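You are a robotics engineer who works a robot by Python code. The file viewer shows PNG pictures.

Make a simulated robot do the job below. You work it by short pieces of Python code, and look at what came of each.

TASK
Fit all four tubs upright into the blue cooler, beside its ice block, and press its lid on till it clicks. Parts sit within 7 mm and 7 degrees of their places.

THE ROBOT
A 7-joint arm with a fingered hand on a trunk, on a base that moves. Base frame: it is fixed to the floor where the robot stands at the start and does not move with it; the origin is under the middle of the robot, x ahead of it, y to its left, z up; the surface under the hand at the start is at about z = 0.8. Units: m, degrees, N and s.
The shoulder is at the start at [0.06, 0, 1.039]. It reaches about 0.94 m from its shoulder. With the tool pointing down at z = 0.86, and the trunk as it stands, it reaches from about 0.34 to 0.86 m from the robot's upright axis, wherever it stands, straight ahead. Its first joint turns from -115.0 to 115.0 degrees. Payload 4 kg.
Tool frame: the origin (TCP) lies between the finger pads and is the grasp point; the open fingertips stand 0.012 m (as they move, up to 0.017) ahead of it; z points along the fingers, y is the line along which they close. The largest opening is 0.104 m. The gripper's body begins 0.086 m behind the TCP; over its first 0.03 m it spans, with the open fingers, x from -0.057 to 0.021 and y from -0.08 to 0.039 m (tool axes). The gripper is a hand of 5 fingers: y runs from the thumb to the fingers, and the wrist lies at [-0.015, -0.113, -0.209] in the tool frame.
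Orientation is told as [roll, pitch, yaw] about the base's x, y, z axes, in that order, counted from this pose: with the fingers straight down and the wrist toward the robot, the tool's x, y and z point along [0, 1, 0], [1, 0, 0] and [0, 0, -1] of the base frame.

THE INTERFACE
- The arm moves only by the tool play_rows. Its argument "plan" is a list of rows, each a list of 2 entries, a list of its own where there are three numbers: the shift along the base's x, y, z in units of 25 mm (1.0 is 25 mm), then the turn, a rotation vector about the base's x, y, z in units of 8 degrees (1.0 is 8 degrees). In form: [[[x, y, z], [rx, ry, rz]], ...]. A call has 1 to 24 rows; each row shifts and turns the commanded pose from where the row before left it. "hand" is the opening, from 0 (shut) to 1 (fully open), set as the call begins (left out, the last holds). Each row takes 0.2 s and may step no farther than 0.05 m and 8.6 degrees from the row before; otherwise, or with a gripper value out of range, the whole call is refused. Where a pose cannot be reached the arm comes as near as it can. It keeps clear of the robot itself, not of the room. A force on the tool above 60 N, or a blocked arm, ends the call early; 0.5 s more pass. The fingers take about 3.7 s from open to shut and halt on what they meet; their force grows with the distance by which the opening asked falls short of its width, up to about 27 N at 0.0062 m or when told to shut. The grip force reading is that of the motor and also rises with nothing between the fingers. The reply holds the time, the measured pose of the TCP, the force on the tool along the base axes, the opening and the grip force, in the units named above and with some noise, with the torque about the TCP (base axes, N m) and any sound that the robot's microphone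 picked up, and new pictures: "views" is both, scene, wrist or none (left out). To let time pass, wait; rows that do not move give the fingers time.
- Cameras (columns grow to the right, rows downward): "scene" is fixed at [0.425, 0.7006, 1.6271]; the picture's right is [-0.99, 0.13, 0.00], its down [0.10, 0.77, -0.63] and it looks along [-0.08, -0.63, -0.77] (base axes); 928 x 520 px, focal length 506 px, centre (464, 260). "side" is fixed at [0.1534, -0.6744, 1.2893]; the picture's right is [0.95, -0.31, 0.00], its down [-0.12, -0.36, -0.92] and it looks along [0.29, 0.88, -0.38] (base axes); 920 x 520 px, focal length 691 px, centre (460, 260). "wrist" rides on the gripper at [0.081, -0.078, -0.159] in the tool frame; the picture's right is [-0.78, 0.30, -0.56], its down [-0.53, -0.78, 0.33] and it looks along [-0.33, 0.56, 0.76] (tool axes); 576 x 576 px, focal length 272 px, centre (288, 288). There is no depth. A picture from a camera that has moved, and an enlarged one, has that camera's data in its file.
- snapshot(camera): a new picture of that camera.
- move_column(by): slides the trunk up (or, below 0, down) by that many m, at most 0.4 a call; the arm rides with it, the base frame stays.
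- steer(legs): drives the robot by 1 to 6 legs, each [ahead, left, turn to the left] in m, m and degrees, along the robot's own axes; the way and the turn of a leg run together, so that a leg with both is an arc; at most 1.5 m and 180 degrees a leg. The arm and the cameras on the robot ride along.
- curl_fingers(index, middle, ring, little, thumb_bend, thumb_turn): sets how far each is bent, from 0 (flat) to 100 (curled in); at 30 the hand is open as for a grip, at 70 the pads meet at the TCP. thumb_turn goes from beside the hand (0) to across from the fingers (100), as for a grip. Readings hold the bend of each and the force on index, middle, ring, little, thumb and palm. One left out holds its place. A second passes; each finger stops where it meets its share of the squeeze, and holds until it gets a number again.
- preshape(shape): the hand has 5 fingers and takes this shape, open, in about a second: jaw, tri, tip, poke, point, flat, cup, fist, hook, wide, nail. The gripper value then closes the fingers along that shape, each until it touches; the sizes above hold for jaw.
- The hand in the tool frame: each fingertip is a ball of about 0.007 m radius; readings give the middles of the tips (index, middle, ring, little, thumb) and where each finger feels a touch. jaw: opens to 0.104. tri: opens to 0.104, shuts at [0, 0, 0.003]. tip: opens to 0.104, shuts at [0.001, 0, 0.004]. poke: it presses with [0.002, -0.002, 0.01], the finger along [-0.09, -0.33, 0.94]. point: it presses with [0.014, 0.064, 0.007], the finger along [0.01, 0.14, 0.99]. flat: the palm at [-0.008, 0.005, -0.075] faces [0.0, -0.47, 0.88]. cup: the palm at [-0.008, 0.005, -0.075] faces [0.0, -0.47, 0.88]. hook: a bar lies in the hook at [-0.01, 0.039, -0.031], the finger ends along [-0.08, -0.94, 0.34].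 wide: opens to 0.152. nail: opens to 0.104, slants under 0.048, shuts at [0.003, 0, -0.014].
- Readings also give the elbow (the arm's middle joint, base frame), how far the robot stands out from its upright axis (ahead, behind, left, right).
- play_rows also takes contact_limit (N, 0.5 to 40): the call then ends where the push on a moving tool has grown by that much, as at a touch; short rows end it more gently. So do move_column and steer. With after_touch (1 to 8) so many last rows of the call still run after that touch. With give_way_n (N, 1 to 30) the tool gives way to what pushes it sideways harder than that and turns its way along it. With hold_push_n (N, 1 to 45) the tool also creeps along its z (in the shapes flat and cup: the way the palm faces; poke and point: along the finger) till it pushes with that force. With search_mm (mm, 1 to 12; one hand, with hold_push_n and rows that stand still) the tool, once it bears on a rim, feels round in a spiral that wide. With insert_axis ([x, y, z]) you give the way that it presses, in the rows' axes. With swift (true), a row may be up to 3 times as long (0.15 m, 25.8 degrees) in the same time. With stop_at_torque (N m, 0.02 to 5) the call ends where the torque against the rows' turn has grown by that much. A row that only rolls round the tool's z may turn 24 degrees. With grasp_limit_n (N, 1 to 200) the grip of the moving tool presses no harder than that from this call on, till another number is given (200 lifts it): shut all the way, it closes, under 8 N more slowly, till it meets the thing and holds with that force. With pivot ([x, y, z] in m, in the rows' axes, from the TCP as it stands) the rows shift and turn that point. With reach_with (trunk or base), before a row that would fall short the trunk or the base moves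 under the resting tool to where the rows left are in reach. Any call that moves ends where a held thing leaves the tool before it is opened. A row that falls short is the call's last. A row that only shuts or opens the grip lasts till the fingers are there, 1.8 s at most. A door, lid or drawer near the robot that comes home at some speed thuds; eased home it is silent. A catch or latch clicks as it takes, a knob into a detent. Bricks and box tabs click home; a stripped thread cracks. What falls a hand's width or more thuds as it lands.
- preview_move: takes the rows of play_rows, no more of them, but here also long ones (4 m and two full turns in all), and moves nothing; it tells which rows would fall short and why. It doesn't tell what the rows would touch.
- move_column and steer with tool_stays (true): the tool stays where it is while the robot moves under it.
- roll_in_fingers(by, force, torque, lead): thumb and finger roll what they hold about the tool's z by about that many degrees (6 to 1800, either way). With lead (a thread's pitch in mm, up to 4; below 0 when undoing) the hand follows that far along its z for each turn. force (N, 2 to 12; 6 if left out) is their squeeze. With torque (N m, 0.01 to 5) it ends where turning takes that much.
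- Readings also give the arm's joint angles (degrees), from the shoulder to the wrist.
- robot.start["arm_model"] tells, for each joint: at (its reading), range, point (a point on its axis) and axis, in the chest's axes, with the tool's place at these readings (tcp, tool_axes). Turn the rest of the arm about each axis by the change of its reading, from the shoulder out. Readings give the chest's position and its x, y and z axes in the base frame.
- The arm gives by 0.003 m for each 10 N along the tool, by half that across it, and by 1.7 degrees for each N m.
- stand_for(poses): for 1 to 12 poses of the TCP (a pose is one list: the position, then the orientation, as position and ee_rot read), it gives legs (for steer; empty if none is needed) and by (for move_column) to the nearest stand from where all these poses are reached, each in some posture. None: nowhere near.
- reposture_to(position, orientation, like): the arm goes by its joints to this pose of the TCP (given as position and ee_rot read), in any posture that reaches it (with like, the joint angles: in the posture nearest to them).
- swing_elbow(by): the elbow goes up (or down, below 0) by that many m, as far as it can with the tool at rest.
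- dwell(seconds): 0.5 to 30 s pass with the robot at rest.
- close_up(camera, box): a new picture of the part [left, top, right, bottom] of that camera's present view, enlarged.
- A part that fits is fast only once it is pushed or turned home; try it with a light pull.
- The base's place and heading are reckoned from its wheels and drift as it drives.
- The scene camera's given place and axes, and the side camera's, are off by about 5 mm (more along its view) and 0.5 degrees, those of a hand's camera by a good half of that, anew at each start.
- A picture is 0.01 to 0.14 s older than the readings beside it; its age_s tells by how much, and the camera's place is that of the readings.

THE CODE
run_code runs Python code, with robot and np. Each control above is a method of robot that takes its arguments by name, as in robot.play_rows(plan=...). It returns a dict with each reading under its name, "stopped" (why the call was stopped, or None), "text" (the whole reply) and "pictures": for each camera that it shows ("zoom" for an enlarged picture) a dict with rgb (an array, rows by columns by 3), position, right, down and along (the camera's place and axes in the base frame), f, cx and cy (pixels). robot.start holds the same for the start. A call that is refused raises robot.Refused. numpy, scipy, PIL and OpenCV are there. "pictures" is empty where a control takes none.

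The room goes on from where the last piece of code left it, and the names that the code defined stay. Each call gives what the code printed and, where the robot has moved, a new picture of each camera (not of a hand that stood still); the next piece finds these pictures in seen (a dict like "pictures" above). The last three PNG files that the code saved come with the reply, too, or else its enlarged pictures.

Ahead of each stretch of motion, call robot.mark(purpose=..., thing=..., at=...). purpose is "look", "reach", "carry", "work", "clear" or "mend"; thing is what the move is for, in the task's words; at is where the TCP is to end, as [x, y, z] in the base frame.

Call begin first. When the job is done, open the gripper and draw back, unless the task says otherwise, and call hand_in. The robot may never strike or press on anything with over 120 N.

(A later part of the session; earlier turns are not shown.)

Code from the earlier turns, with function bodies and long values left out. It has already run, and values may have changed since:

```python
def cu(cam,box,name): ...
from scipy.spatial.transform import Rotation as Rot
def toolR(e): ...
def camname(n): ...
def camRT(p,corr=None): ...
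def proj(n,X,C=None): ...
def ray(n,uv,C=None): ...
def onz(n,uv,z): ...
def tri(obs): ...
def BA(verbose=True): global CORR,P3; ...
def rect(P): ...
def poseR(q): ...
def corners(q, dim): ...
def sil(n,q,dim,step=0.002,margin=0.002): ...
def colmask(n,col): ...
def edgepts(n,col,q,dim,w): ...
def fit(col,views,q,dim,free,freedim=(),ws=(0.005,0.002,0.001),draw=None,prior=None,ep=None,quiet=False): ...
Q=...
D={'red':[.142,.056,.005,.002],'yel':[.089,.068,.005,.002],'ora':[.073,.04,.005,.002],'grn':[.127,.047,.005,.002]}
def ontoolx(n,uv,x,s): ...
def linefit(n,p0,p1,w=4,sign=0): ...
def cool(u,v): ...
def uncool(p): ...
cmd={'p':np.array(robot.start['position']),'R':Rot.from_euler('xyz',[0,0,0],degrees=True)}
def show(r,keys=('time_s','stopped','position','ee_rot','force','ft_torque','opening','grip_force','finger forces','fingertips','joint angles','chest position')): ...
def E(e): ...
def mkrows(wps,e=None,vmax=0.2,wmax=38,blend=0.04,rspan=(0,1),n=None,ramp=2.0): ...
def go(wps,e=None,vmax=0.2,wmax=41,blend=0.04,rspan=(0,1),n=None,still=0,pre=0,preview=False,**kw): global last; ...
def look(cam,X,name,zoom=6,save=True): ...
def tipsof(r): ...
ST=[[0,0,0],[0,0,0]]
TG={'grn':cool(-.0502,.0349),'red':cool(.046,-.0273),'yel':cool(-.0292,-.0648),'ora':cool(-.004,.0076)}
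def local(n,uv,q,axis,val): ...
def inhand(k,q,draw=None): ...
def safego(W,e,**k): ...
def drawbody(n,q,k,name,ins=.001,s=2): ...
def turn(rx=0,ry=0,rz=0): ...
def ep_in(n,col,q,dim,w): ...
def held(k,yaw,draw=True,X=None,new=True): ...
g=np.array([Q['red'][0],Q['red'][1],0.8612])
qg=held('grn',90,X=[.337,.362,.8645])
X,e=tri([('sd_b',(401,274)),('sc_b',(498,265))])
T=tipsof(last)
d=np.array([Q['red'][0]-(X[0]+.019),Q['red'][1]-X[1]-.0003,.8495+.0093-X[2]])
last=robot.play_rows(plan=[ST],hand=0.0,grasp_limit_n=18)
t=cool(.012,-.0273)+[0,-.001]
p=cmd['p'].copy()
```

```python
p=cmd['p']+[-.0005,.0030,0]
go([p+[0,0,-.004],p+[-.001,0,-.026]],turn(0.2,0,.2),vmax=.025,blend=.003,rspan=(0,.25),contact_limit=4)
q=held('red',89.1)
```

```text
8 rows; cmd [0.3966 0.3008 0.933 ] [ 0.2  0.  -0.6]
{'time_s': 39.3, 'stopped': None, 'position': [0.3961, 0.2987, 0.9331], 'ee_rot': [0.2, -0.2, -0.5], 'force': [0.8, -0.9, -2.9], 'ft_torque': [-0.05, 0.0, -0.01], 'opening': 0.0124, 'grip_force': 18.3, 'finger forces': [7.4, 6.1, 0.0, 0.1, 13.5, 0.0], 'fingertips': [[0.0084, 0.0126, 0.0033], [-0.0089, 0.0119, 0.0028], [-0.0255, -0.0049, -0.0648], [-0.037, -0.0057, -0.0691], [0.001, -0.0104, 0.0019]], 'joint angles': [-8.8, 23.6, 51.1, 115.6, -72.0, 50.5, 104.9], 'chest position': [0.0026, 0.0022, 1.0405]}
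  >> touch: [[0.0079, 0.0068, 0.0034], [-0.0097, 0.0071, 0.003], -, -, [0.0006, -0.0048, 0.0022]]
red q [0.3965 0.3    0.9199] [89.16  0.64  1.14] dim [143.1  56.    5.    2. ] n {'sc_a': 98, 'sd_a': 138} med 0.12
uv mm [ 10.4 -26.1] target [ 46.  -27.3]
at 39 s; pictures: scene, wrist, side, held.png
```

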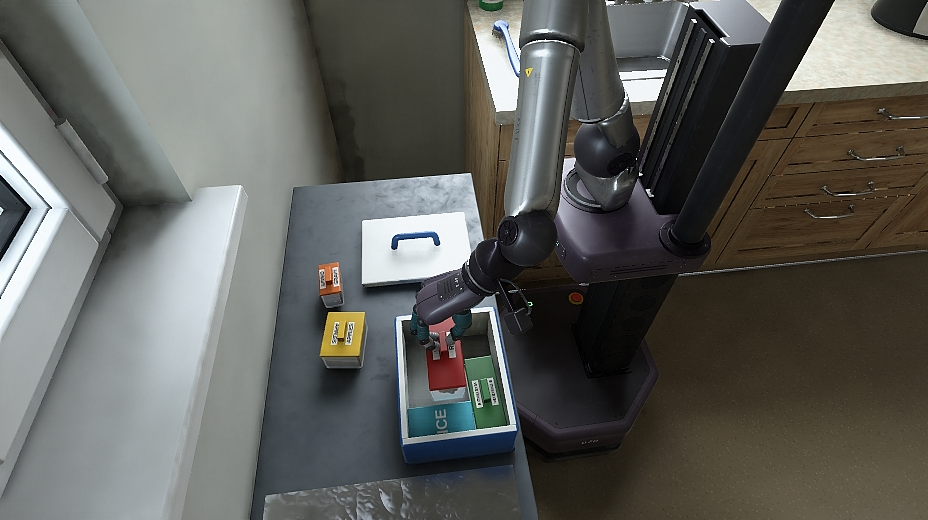

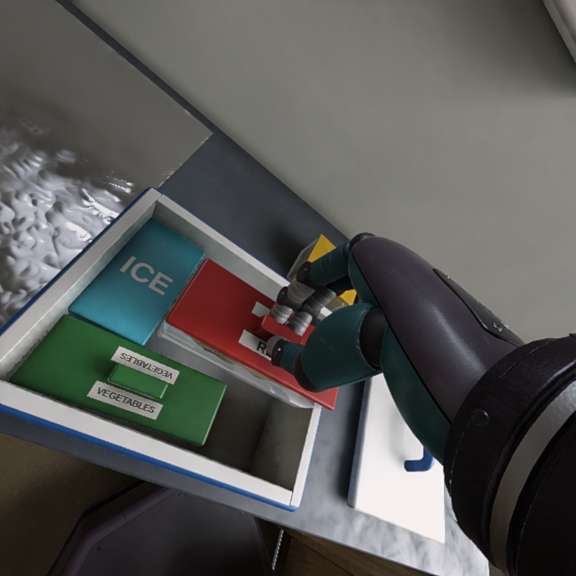

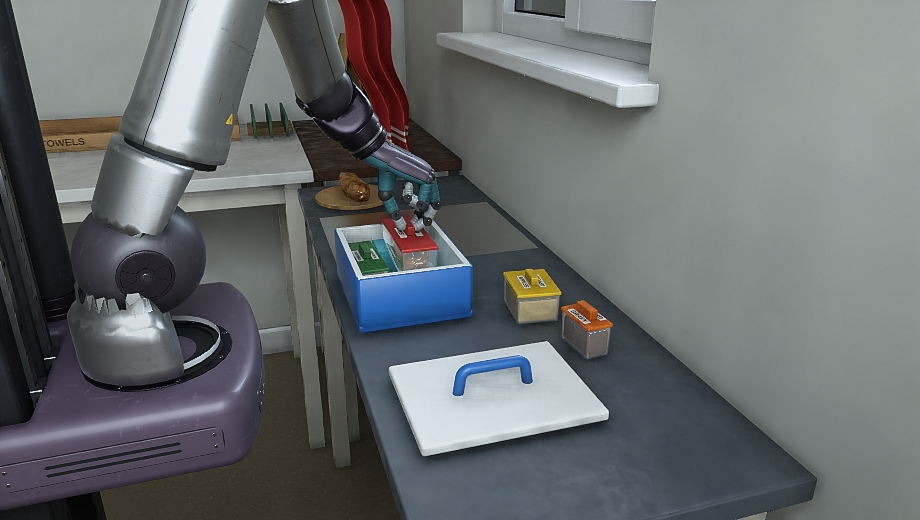

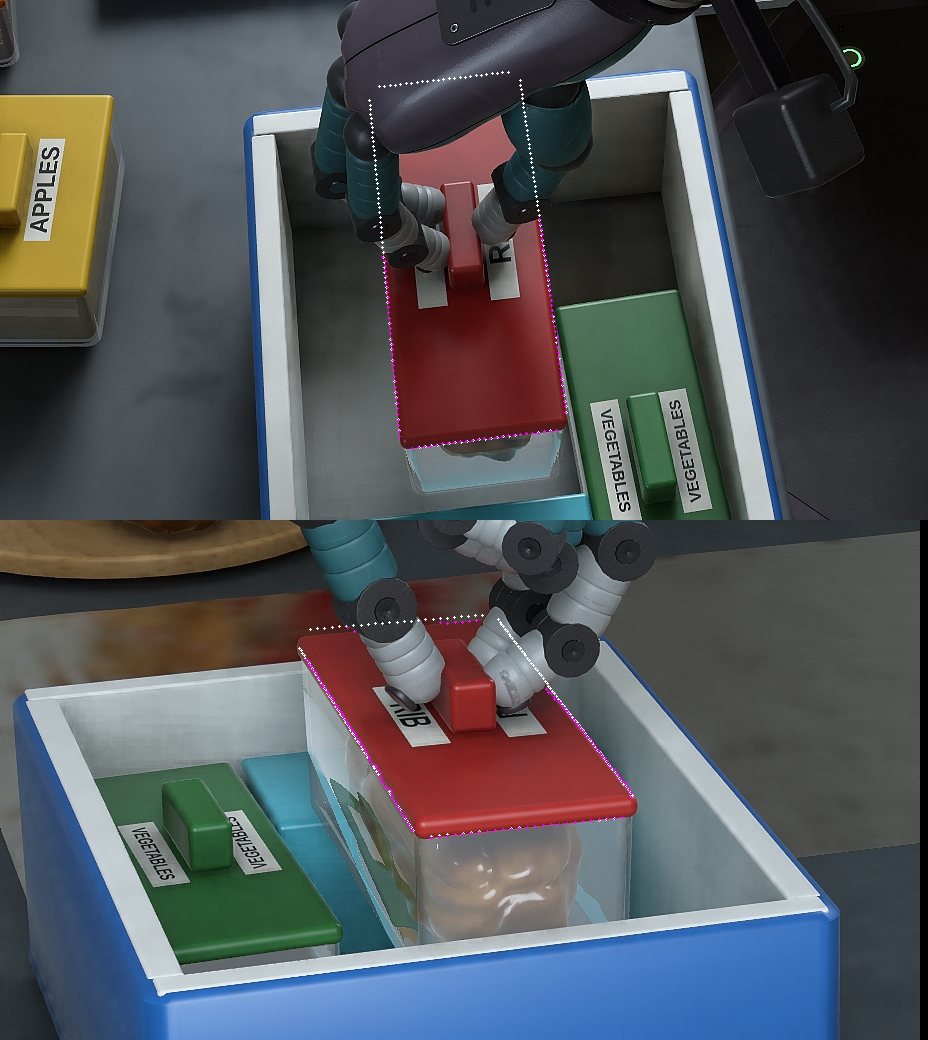

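```python
p=cmd['p']+[0,-.0018,0]
go([p+[0,0,-.003],p+[0,0,-.051],p+[-.009,0,-.052]],vmax=.025,blend=.004,contact_limit=5)
q=held('red',89.1)
qg2,_=fit('grn',['sc_a','sd_a'],qg-[.001,0,0,1.5,0,0],D['grn'],[0,1,3],ep=ep_in);print(uncool(qg2))
```

```text
14 rows; cmd [0.3876 0.299  0.881 ] [ 0.2  0.  -0.6]
{'time_s': 42.5, 'stopped': None, 'position': [0.3876, 0.2965, 0.8816], 'ee_rot': [0.3, -0.2, -0.5], 'force': [1.5, 2.9, -2.1], 'ft_torque': [0.02, -0.05, -0.03], 'opening': 0.0108, 'grip_force': 18.5, 'finger forces': [8.1, 6.0, 0.0, 0.0, 13.1, 0.0], 'fingertips': [[0.008, 0.0119, 0.0036], [-0.0091, 0.0119, 0.0041], [-0.025, -0.0039, -0.0644], [-0.037, -0.0057, -0.0691], [-0.0005, -0.0105, 0.0022]], 'joint angles': [-14.3, 29.6, 45.7, 119.0, -82.5, 49.3, 117.0], 'chest position': [0.0028, 0.0025, 1.0405]}
  >> touch: [[0.008, 0.0073, 0.0042], [-0.0091, 0.0067, 0.0034], -, -, [0.0001, -0.0047, 0.0016]]
red q [0.3885 0.2977 0.8679] [89.77  0.75  3.19] dim [143.1  56.    5.    2. ] n {'sc_a': 98, 'sd_a': 71} med 0.11
uv mm [  2.4 -28.6] target [ 46.  -27.3]
grn q [0.3363 0.3627 0.864 ] [90.02  0.19 -0.3 ] dim [128.1  48.2   5.    2. ] n {'sc_a': 125, 'sd_a': 95} med 0.09
[-0.05068796  0.03561468]
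at 43 s; pictures: scene, wrist, side, held.png
```

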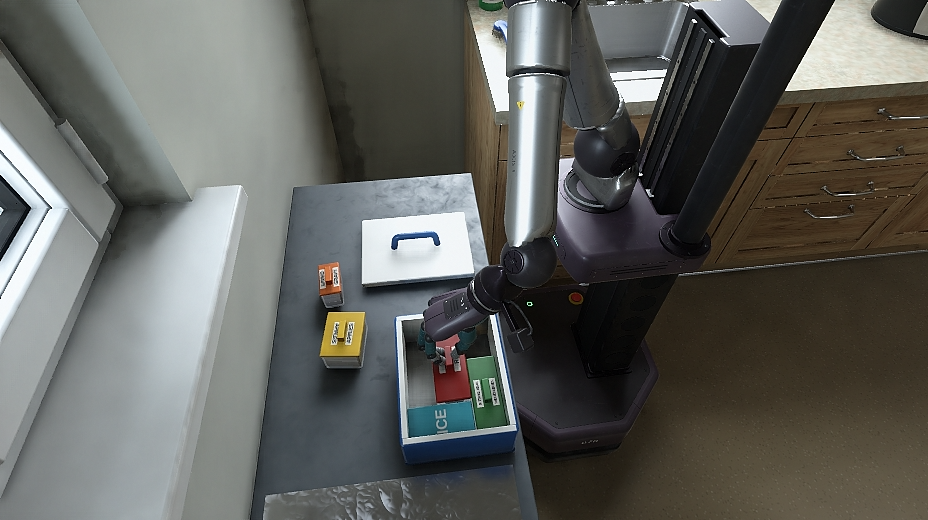

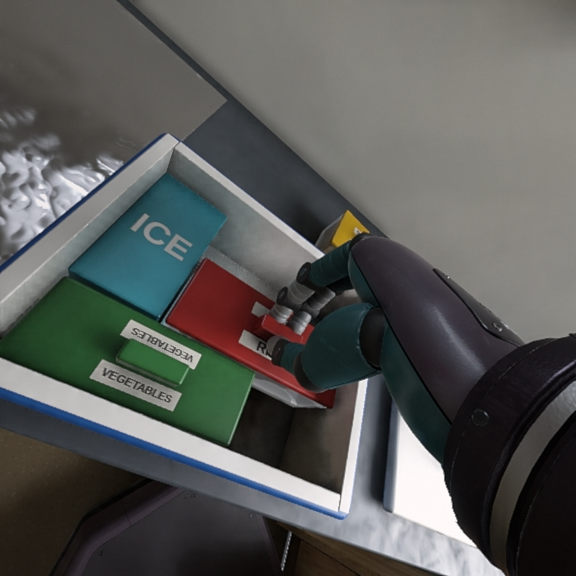

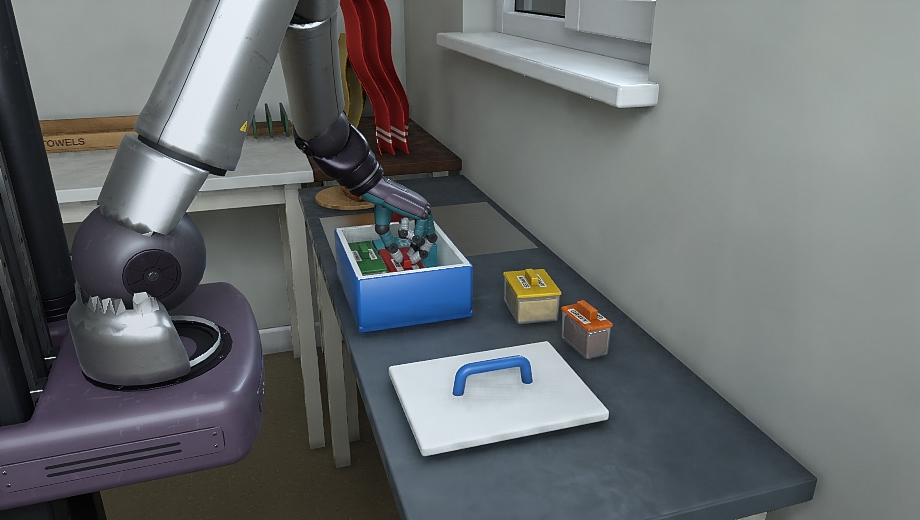

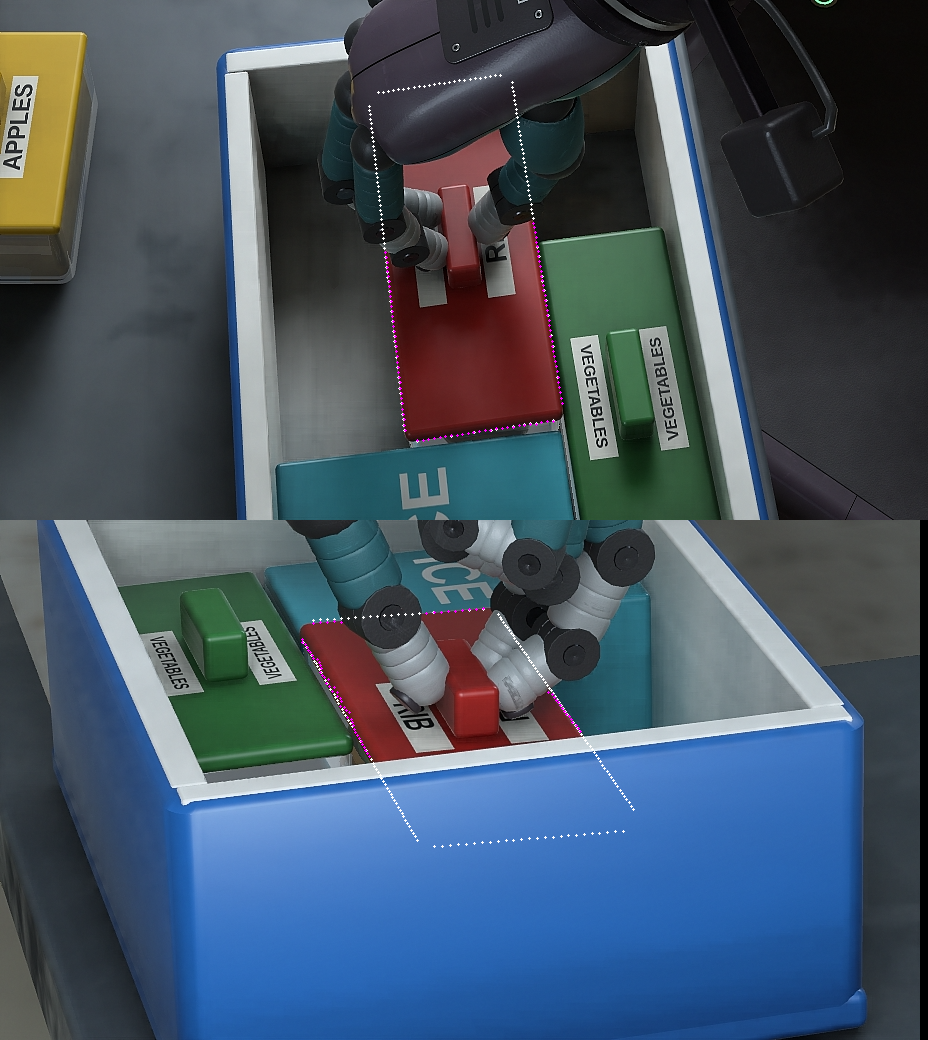

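```python
p=cmd['p'].copy()
go([p+[.004,.0006,0],p+[.033,.0002,0],p+[.033,.0002,-.0042]],turn(-.3,-.5,-.2),vmax=.025,blend=.003,contact_limit=8,still=2)
print(last.get('mean force'))
q=held('red',89.1)
```

```text
12 rows; cmd [0.4206 0.2992 0.8768] [-0.09 -0.5  -0.8 ]
{'time_s': 45.1, 'stopped': None, 'position': [0.4198, 0.2972, 0.8784], 'ee_rot': [0.1, -0.6, -0.6], 'force': [-1.8, -0.5, 1.8], 'ft_torque': [-0.03, -0.03, -0.04], 'opening': 0.0105, 'grip_force': 18.6, 'finger forces': [7.7, 6.4, 0.0, 0.0, 15.4, 0.1], 'fingertips': [[0.0085, 0.0108, 0.0036], [-0.0087, 0.0103, 0.0025], [-0.025, -0.0039, -0.0644], [-0.037, -0.0057, -0.0691], [-0.0005, -0.0105, 0.0022]], 'joint angles': [-13.5, 32.2, 43.4, 115.1, -84.1, 48.1, 113.8], 'chest position': [0.0025, 0.0021, 1.0405]}
  >> touch: [[0.008, 0.0068, 0.0027], [-0.0091, 0.0064, 0.0034], -, -, [-0.0004, -0.0044, 0.0018]]
[-1.38, -0.31, 1.19]
red q [0.4199 0.2976 0.8658] [89.93 -0.31  2.41] dim [143.1  56.    5.    2. ] n {'sc_a': 96, 'sd_a': 62} med 0.13
uv mm [ 33.8 -28.2] target [ 46.  -27.3]
at 45 s; pictures: scene, wrist, side, held.png
```

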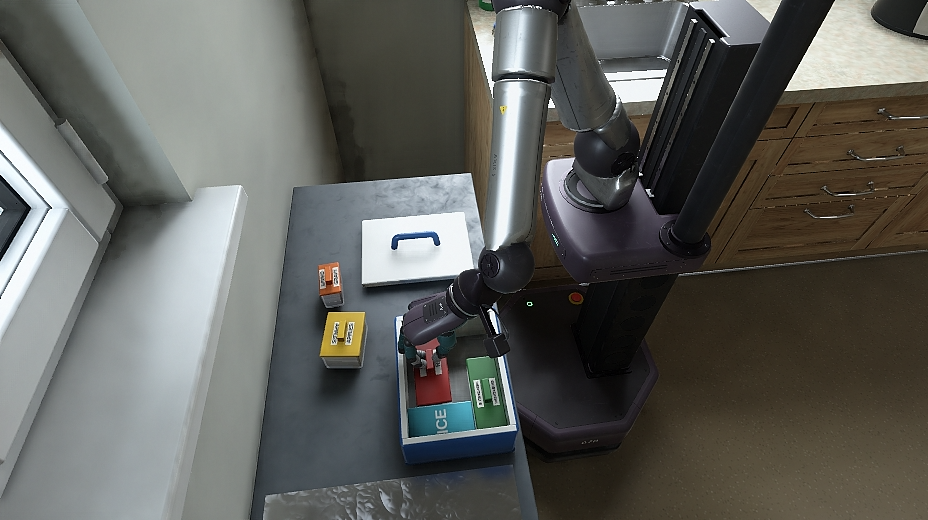

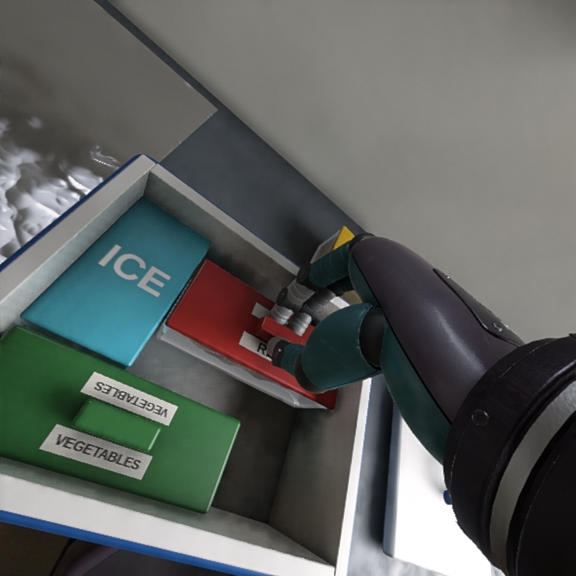

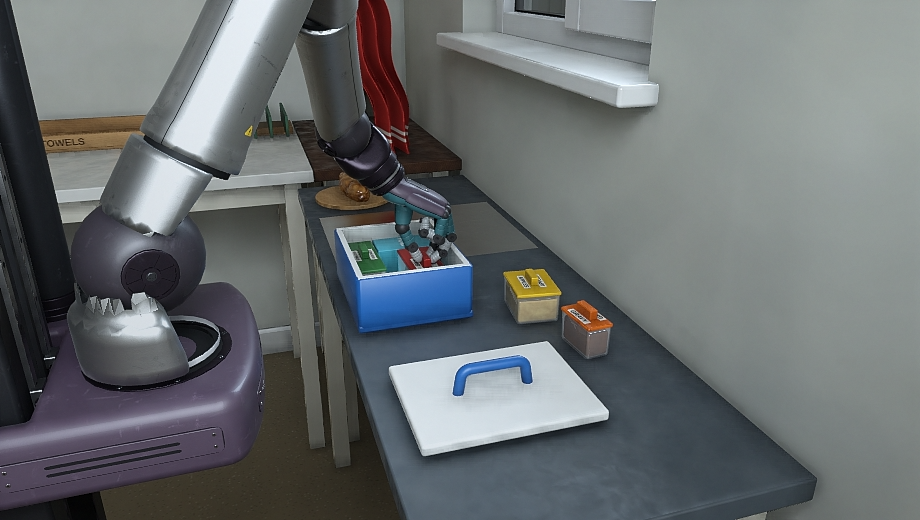

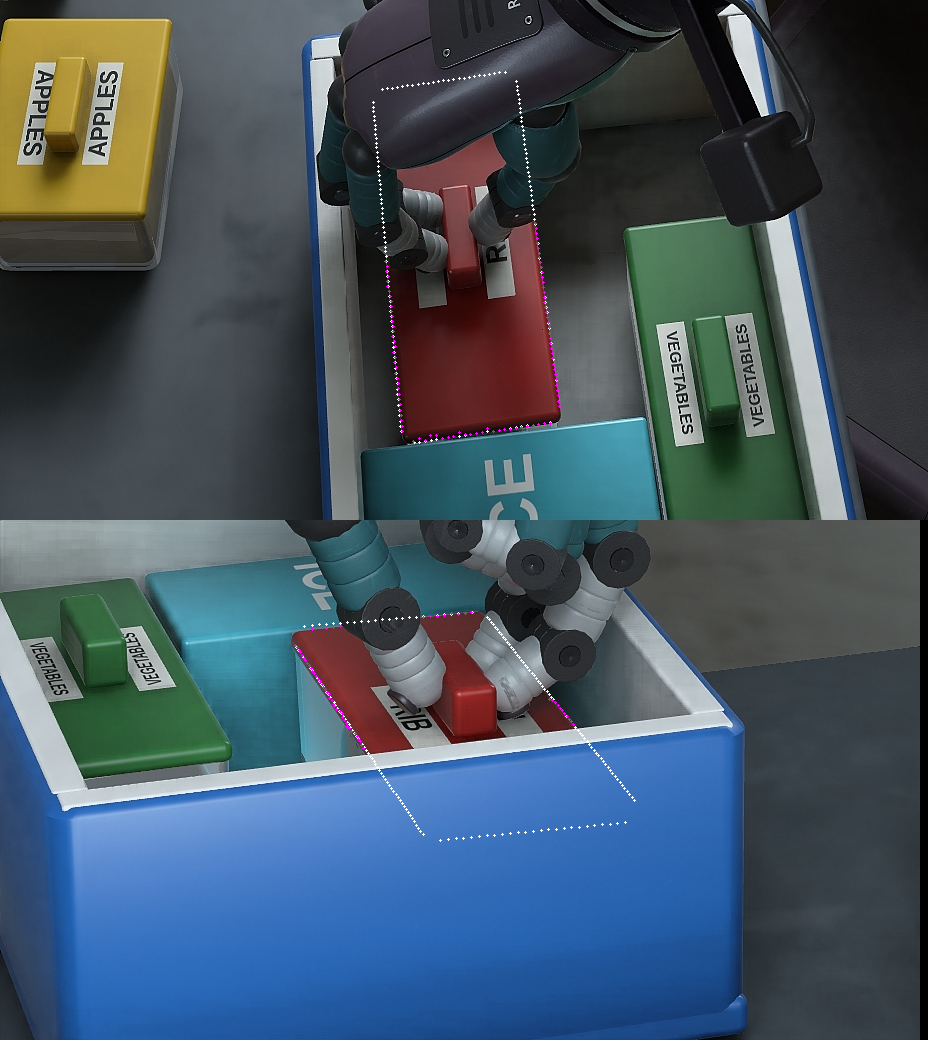

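```python
robot.mark(purpose='work',thing='red tub',at=[*cool(.049,-.0283),0.885])
go([cmd['p']+[-.0015,0,.0008]],n=3,hand=0.2)
look('scene',[.42,.30,.865],'sc_b',5);look('side',[.42,.30,.875],'sd_b',6)
qr,_=fit('red',['sc_b'],[q[0],q[1],.8642,89.3,0,0],D['red'],[0,1,3],ep=ep_in);print(uncool(qr))
print([ (uncool(x)*1000).round(1).tolist()+[x[2].round(4)] for x in tipsof(last)[[0,1,4]]])
```

```text
3 rows; cmd [0.4191 0.2992 0.8776] [-0.09 -0.5  -0.8 ]
{'time_s': 47.2, 'stopped': None, 'position': [0.4184, 0.2963, 0.8783], 'ee_rot': [0.1, -0.5, -0.6], 'force': [-0.7, -0.9, -0.2], 'ft_torque': [0.0, 0.0, 0.0], 'opening': 0.0198, 'grip_force': 0.1, 'finger forces': [0.1, 0.1, 0.0, 0.1, 0.1, 0.0], 'fingertips': [[0.0087, 0.0179, 0.0042], [-0.009, 0.017, 0.005], [-0.0252, -0.0063, -0.0583], [-0.0369, -0.0075, -0.0652], [-0.0002, -0.0184, 0.0032]], 'joint angles': [-13.5, 32.2, 43.3, 115.4, -84.2, 48.0, 114.1], 'chest position': [0.0026, 0.0021, 1.0405]}
red q [0.4195 0.2974 0.8642] [89.8  0.   0. ] dim [143.1  56.    5.    2. ] n {'sc_b': 93} med 0.12
[ 0.03343978 -0.02839514]
[[50.2, -20.7, np.float64(0.8743)], [49.4, -38.4, np.float64(0.8734)], [14.0, -29.8, np.float64(0.8749)]]
at 47 s; pictures: scene, wrist, side, sc_b.png, sd_b.png
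```

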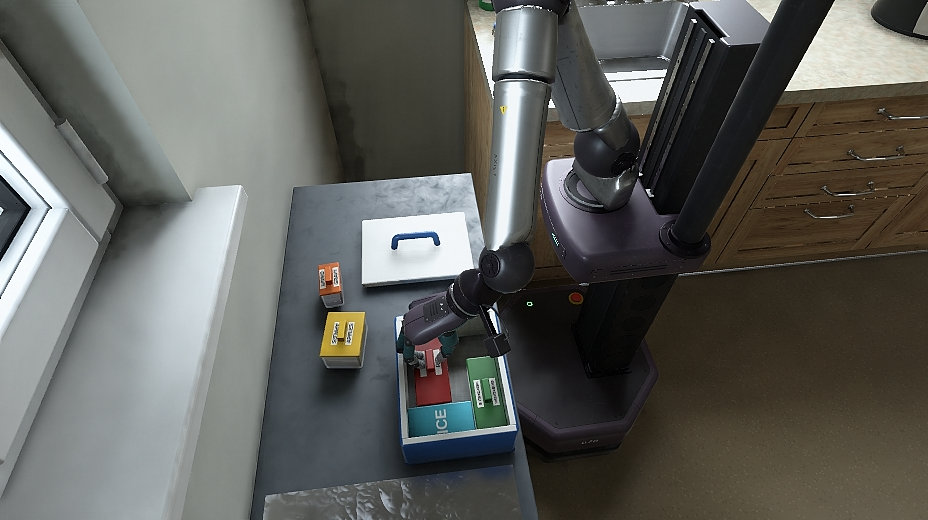

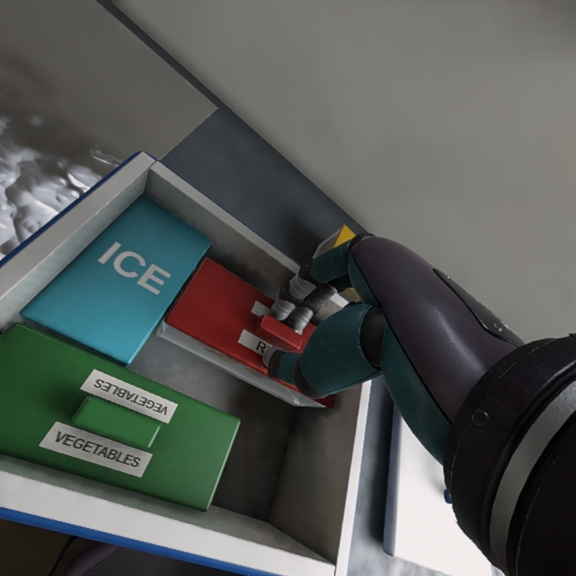

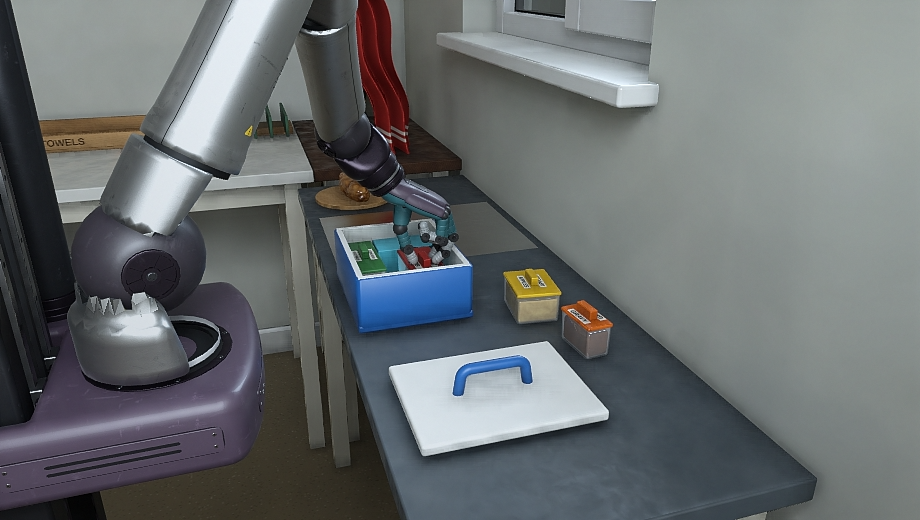

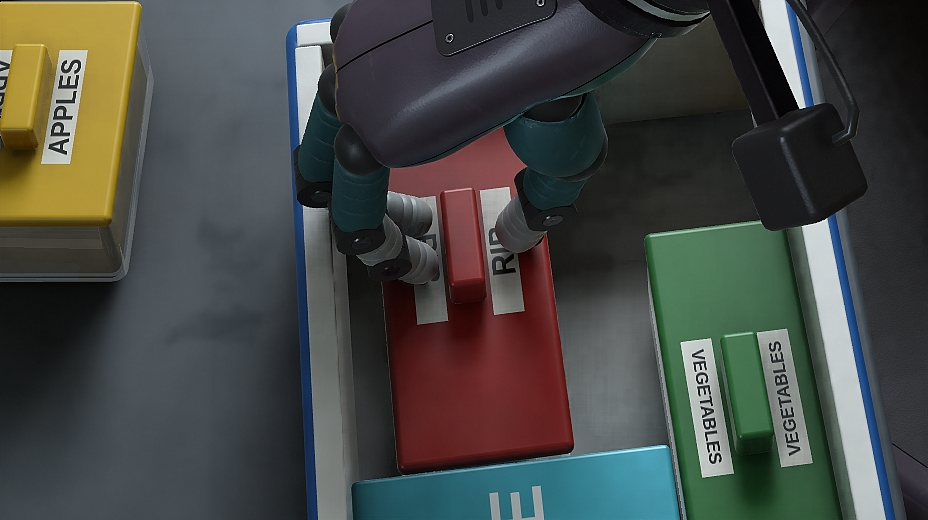

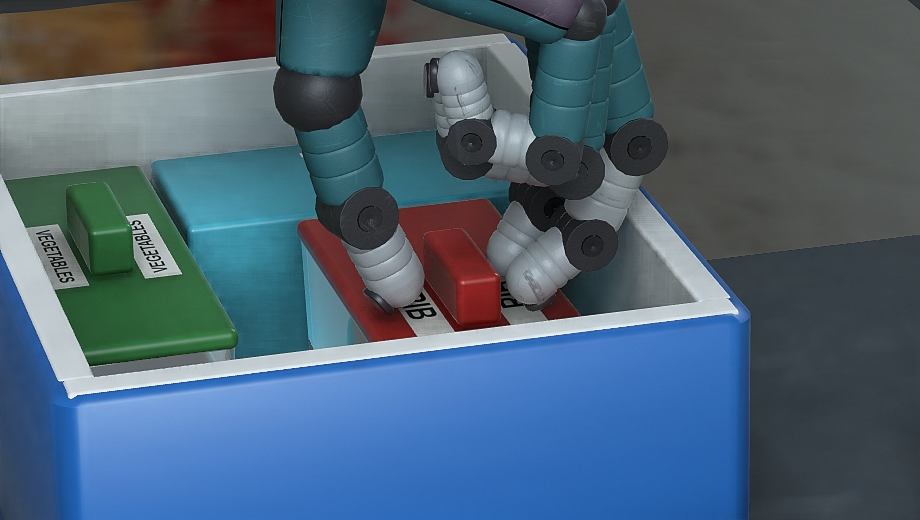

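```python
pv=tipsof(last)[4]-np.array(last['position'])
dx=np.array([0,1,2,3,4,4,3.7,2.2])/1000; dy=np.array([.5,.5,0,0,0,0,0,0])/1000; ry=np.array([-3,-6,-6,-5,-3.5,-1.5,0,0])
rows=[[[a/.025,b/.025,0],[0,c/8,0]] for a,b,c in zip(dx,dy,ry)]
Rn=Rot.from_rotvec([0,np.radians(ry.sum()),0]); pn=cmd['p']+pv+[dx.sum(),dy.sum(),0]-Rn.apply(pv)
rr,_,_=mkrows([pn],Rn*cmd['R'],n=8);tx=robot.preview_move(plan=rr)['text'];print(tx)
assert 'every row is in reach' in tx
last=robot.play_rows(plan=rows,pivot=pv.tolist(),contact_limit=6);show(last)
if last['stopped']: cmd['p']=np.array(last['position']);cmd['R']=E(last['ee_rot'])
else: cmd['p']=pn;cmd['R']=Rn*cmd['R']
print(cmd['p'])
look('scene',[.41,.31,.865],'sc_b',4);look('side',[.42,.30,.875],'sd_b',6)
qr,_=fit('red',['sc_b'],[.433,.2974,.8642,89.3,0,0],D['red'],[0,1,3],ep=ep_in);print(uncool(qr))
```

```text
every row is in reach
fingertips at the last pose, as now bent (base frame): [[0.453, 0.306, 0.889], [0.452, 0.289, 0.889], [0.404, 0.273, 0.936], [0.4, 0.261, 0.941], [0.421, 0.298, 0.875]]
{'time_s': 49.3, 'stopped': None, 'position': [0.4359, 0.2986, 0.8863], 'ee_rot': [0.3, -25.5, -1.0], 'force': [-2.1, -0.6, 0.1], 'ft_torque': [0.02, 0.0, 0.0], 'opening': 0.0202, 'grip_force': 0.0, 'finger forces': [0.1, 0.1, 0.0, 0.1, 0.8, 0.0], 'fingertips': [[0.0094, 0.0177, 0.0044], [-0.009, 0.017, 0.005], [-0.0245, -0.0063, -0.0556], [-0.0372, -0.0082, -0.0618], [-0.0003, -0.019, 0.0028]], 'joint angles': [-27.6, 36.3, 34.6, 122.4, -112.0, 67.9, 145.0], 'chest position': [0.0025, 0.0023, 1.0405]}
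  >> touch: [-, -, -, -, [0.0, -0.0124, 0.0059]]
[0.43585201 0.30022499 0.88504963]
red q [0.4318 0.2979 0.8642] [89.89  0.    0.  ] dim [143.1  56.    5.    2. ] n {'sc_b': 100} med 0.14
[ 0.04572332 -0.02768178]
at 49 s; pictures: scene, wrist, side, sc_b.png, sd_b.png
```

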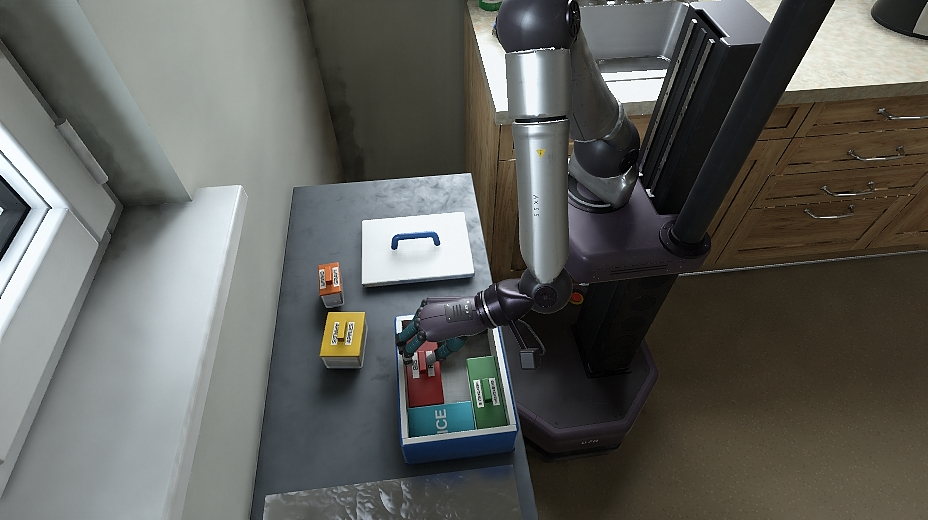

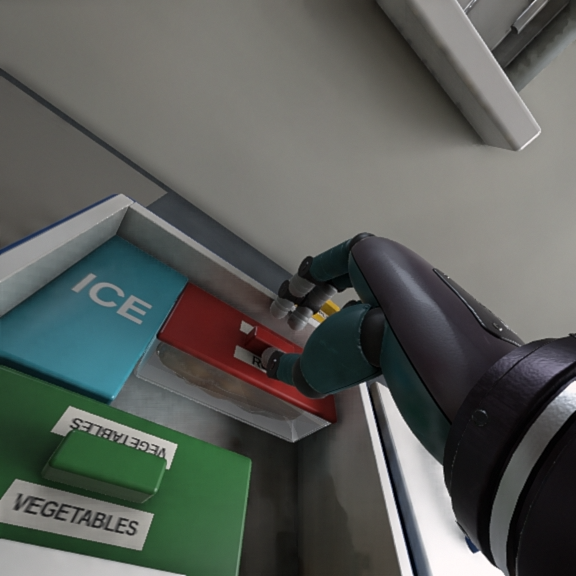

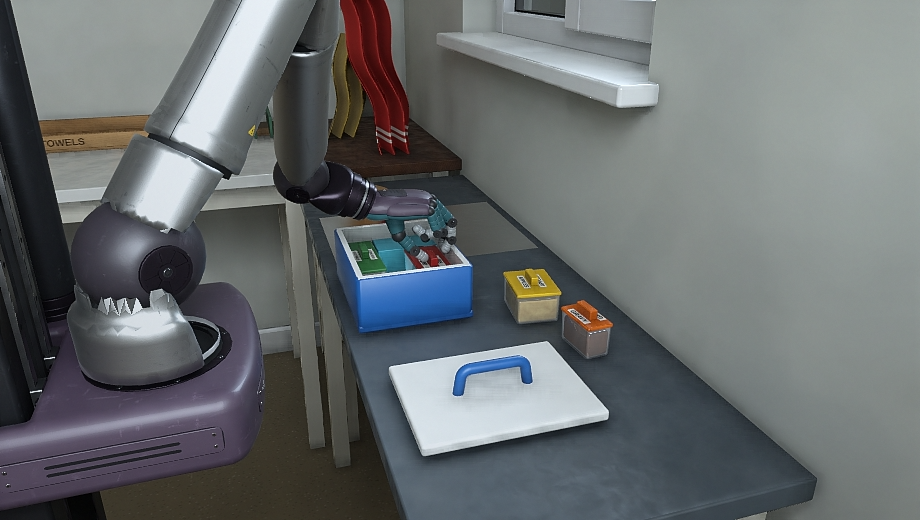

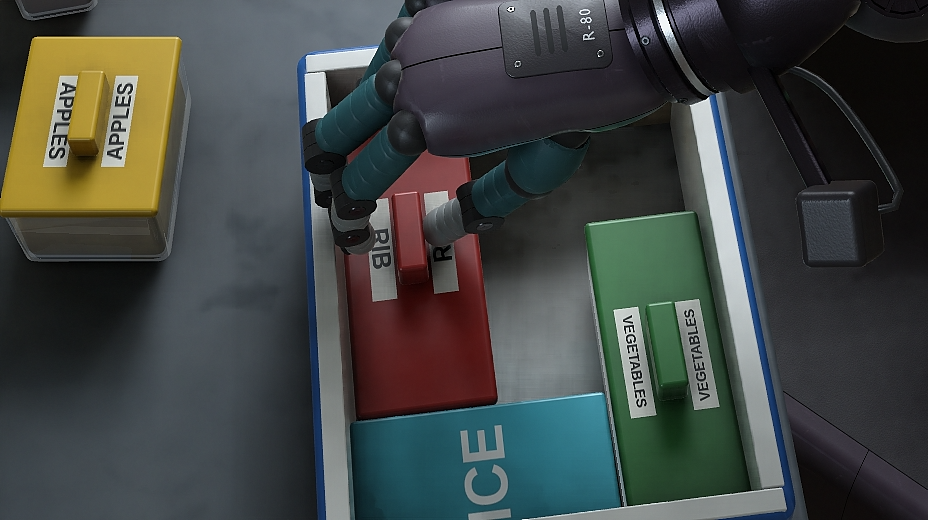

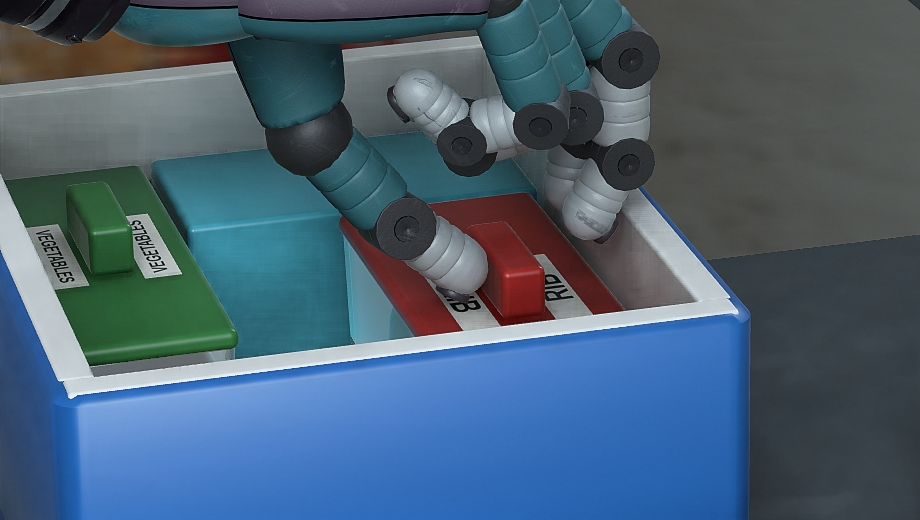

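```python
go([cmd['p']+[.0021,0.0003,0]],n=2,contact_limit=5)
g=np.array([Q['ora'][0],Q['ora'][1]+.002,0.8622])
robot.mark(purpose='reach',thing='orange tub',at=g.tolist())
p=cmd['p'].copy()
safego([[p[0]-.006,p[1],.945],[g[0],g[1],.93],g],[0,0,4.25],blend=.045,rspan=(.06,.85),hand=0.23)
look('scene',g+[0,0,.01],'sc_b',6);look('side',g+[0,0,.0],'sd_b',6)
qr=held('red',89.3,X=[.433,.298,.8642])
qg2,_=fit('grn',['sc_a','sd_a'],qg2,D['grn'],[0,1,3],ep=ep_in);print(uncool(qg2))
```

```text
2 rows; cmd [0.438  0.3005 0.885 ] [  0.28 -25.5   -0.88]
{'time_s': 50.0, 'stopped': None, 'position': [0.4357, 0.2982, 0.8864], 'ee_rot': [0.2, -25.4, -1.0], 'force': [-0.4, -0.2, -0.4], 'ft_torque': [0.02, 0.02, -0.03], 'opening': 0.0223, 'grip_force': 0.1, 'finger forces': [0.0, 0.0, 0.0, 0.0, 0.7, 0.0], 'fingertips': [[0.0094, 0.0177, 0.0044], [-0.009, 0.017, 0.005], [-0.0245, -0.0063, -0.0556], [-0.0372, -0.0082, -0.0618], [-0.0003, -0.019, 0.0028]], 'joint angles': [-27.5, 36.4, 34.5, 122.3, -112.2, 67.7, 144.9], 'chest position': [0.0025, 0.0023, 1.0405]}
  >> touch: [-, -, -, -, [-0.0003, -0.0123, 0.0057]]
12 rows; cmd [0.5925 0.0868 0.8622] [0.   0.   4.25]
{'time_s': 53.0, 'stopped': None, 'position': [0.5921, 0.0836, 0.8625], 'ee_rot': [-0.2, 0.3, 4.2], 'force': [0.1, 0.7, 0.4], 'ft_torque': [0.0, 0.01, 0.0], 'opening': 0.0247, 'grip_force': 0.1, 'finger forces': [0.0, 0.0, 0.0, 0.1, 0.0, 0.1], 'fingertips': [[0.0094, 0.0177, 0.0044], [-0.0099, 0.0192, 0.0043], [-0.0245, -0.0063, -0.0556], [-0.0372, -0.0082, -0.0618], [-0.0003, -0.0203, 0.0041]], 'joint angles': [12.4, 35.5, 26.2, 105.3, -75.9, 15.6, 70.3], 'chest position': [0.0018, 0.0008, 1.0397]}
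red q [0.4334 0.2988 0.8649] [89.28  0.45  2.5 ] dim [143.1  56.    5.    2. ] n {'sc_a': 184, 'sd_a': 99} med 0.1
uv mm [ 47.3 -26.8] target [ 46.  -27.3]
grn q [0.3361 0.3627 0.864 ] [89.82  0.19 -0.3 ] dim [128.1  48.2   5.    2. ] n {'sc_a': 133, 'sd_a': 89} med 0.1
[-0.05092326  0.03563207]
at 53 s; pictures: scene, wrist, side, sc_b.png, sd_b.png, held.png
```

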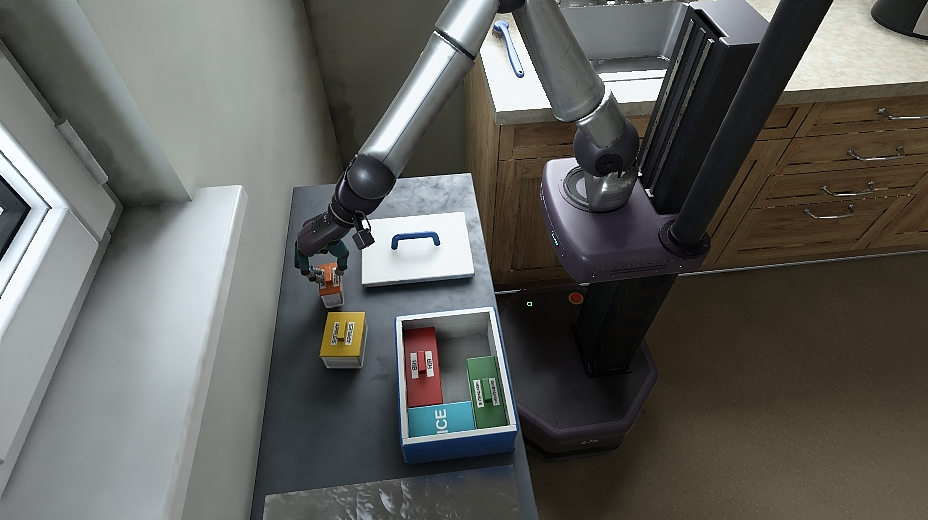

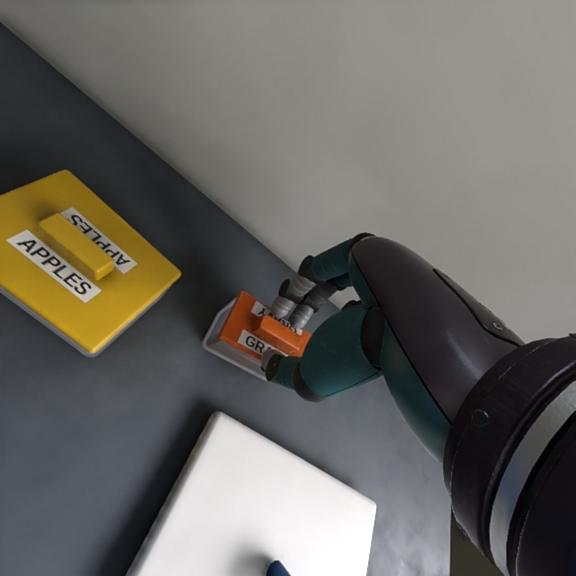

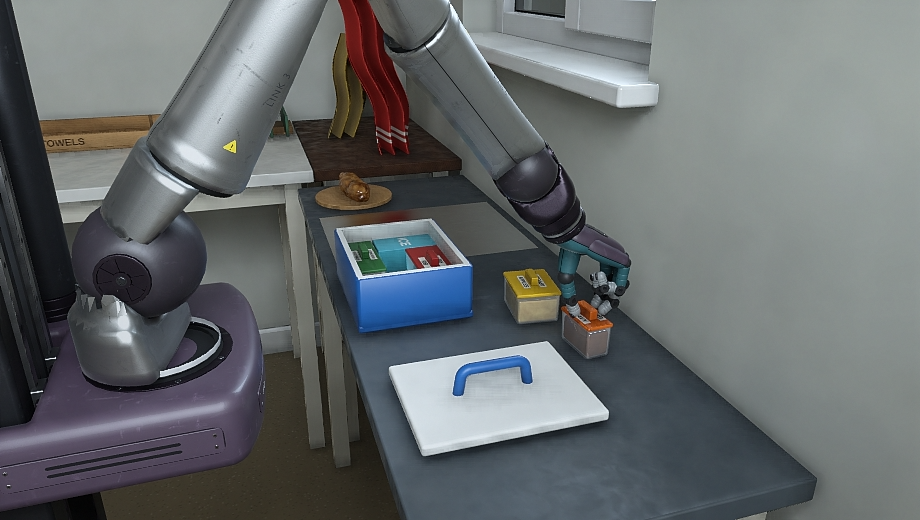

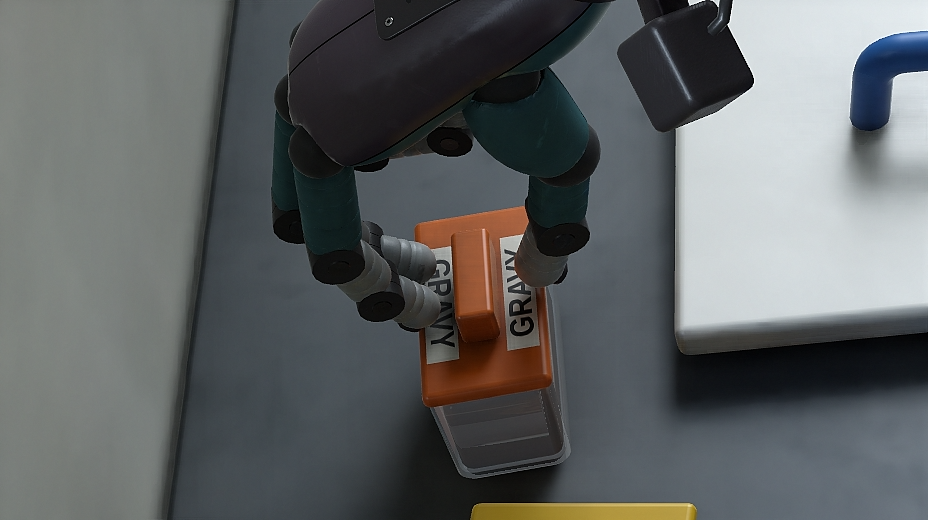

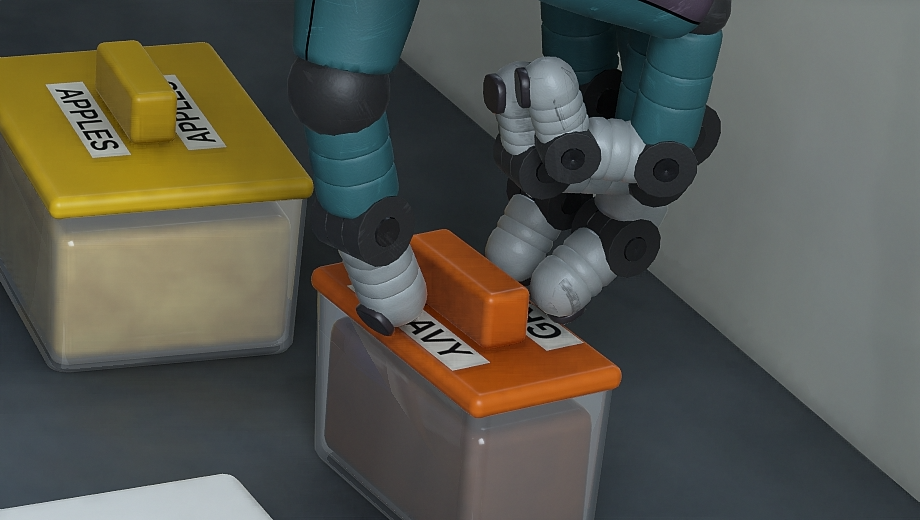

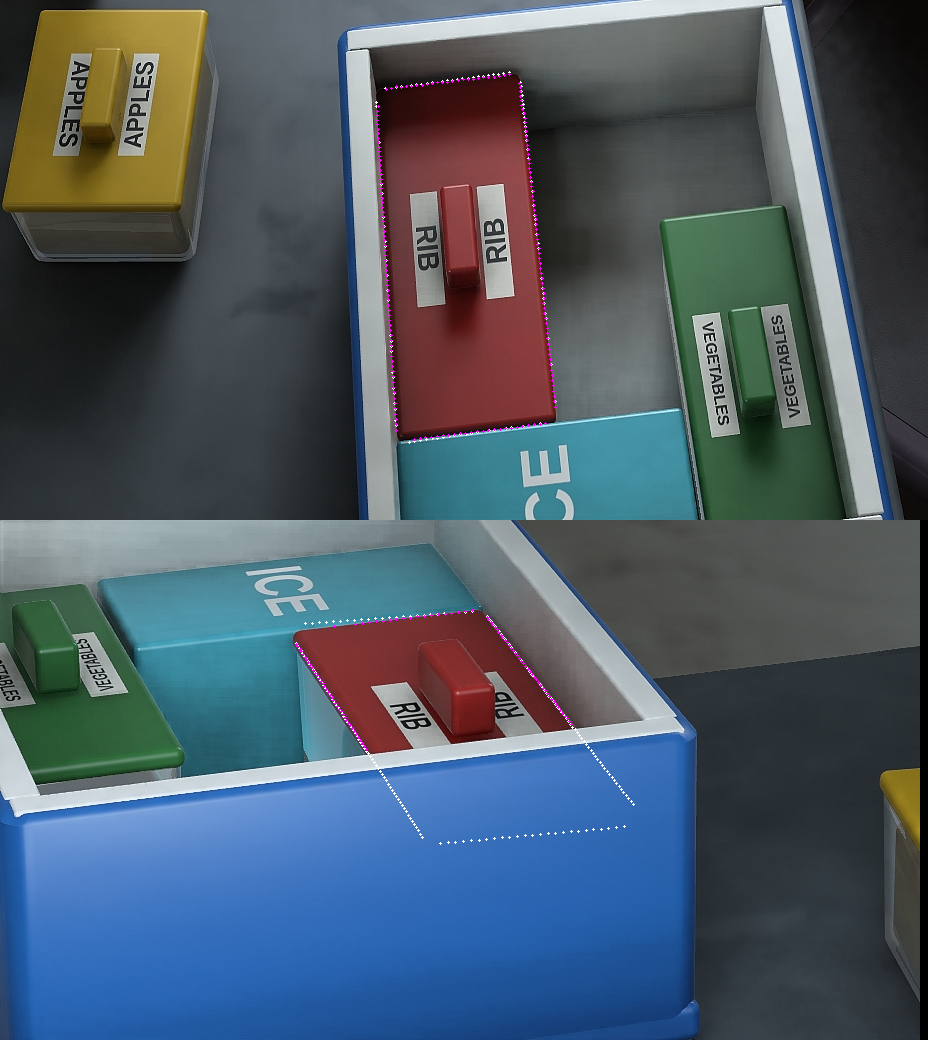

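```python
X,e=tri([('sd_b',(392,293)),('sc_b',(540,264))]);T=tipsof(last);print(X,e,T[4],X-T[4])
assert .8565<X[2]<.8605
last=robot.play_rows(plan=[ST],hand=0.0,grasp_limit_n=15);show(last)
assert min(np.array(last['finger forces'])[[0,1,4]])>3
TG['ora']=cool(-.0036,.0072)
t=TG['ora']+[.0003,.0005]
robot.mark(purpose='carry',thing='orange tub',at=[t[0],t[1],0.877])
p=cmd['p'].copy()
safego([[p[0],p[1],.975],[t[0],t[1],.985],[t[0],t[1],.934]],[0,0,-.8],blend=.055,vmax=.15,rspan=(.1,.8))
q=held('ora',89.1)
```

```text
[0.57179755 0.0818177  0.86033603] [np.float64(7.98066764343605e-05), np.float64(7.980667643412081e-05)] [0.57185641 0.08179825 0.85850742] [-5.88594299e-05  1.94511274e-05  1.82860821e-03]
{'time_s': 54.6, 'stopped': None, 'position': [0.5922, 0.0835, 0.8624], 'ee_rot': [-0.3, 0.3, 4.2], 'force': [0.9, 0.6, -0.4], 'ft_torque': [-0.01, -0.01, 0.01], 'opening': 0.0092, 'grip_force': 14.7, 'finger forces': [6.7, 6.9, 0.0, 0.0, 13.4, 0.0], 'fingertips': [[0.0091, 0.0101, 0.0042], [-0.0078, 0.0094, 0.0032], [-0.0244, -0.0067, -0.061], [-0.0356, -0.0069, -0.0661], [0.0008, -0.0118, 0.0014]], 'joint angles': [12.3, 35.5, 26.1, 105.3, -76.0, 15.6, 70.4], 'chest position': [0.0019, 0.0008, 1.0397]}
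  >> touch: [[0.0098, 0.004, 0.0038], [-0.0084, 0.0055, 0.0036], -, -, [0.001, -0.007, 0.0018]]
17 rows; cmd [0.3833 0.3341 0.934 ] [ 0.   0.  -0.8]
{'time_s': 58.6, 'stopped': None, 'position': [0.3825, 0.3305, 0.9345], 'ee_rot': [-0.1, 0.4, -0.5], 'force': [-0.6, 0.6, -0.8], 'ft_torque': [0.03, -0.01, 0.01], 'opening': 0.0079, 'grip_force': 15.3, 'finger forces': [5.7, 7.4, 0.0, 0.0, 13.1, 0.0], 'fingertips': [[0.0091, 0.0101, 0.0042], [-0.0086, 0.0085, 0.004], [-0.0247, -0.0047, -0.066], [-0.0368, -0.0047, -0.0709], [0.0008, -0.0118, 0.0014]], 'joint angles': [-18.4, 25.1, 46.1, 111.6, -69.1, 53.2, 105.5], 'chest position': [0.001, 0.0015, 1.0399]}
  >> touch: [[0.0091, 0.0054, 0.0039], [-0.0077, 0.0046, 0.0043], -, -, [0.0012, -0.006, 0.0034]]
ora q [0.3805 0.3336 0.9203] [86.41  0.88  3.58] dim [73.3 40.1  5.   2. ] n {'sc_a': 67, 'sd_a': 65} med 0.13
uv mm [-6.1  7.2] target [-3.6  7.2]
at 59 s; pictures: scene, wrist, side, held.png
```

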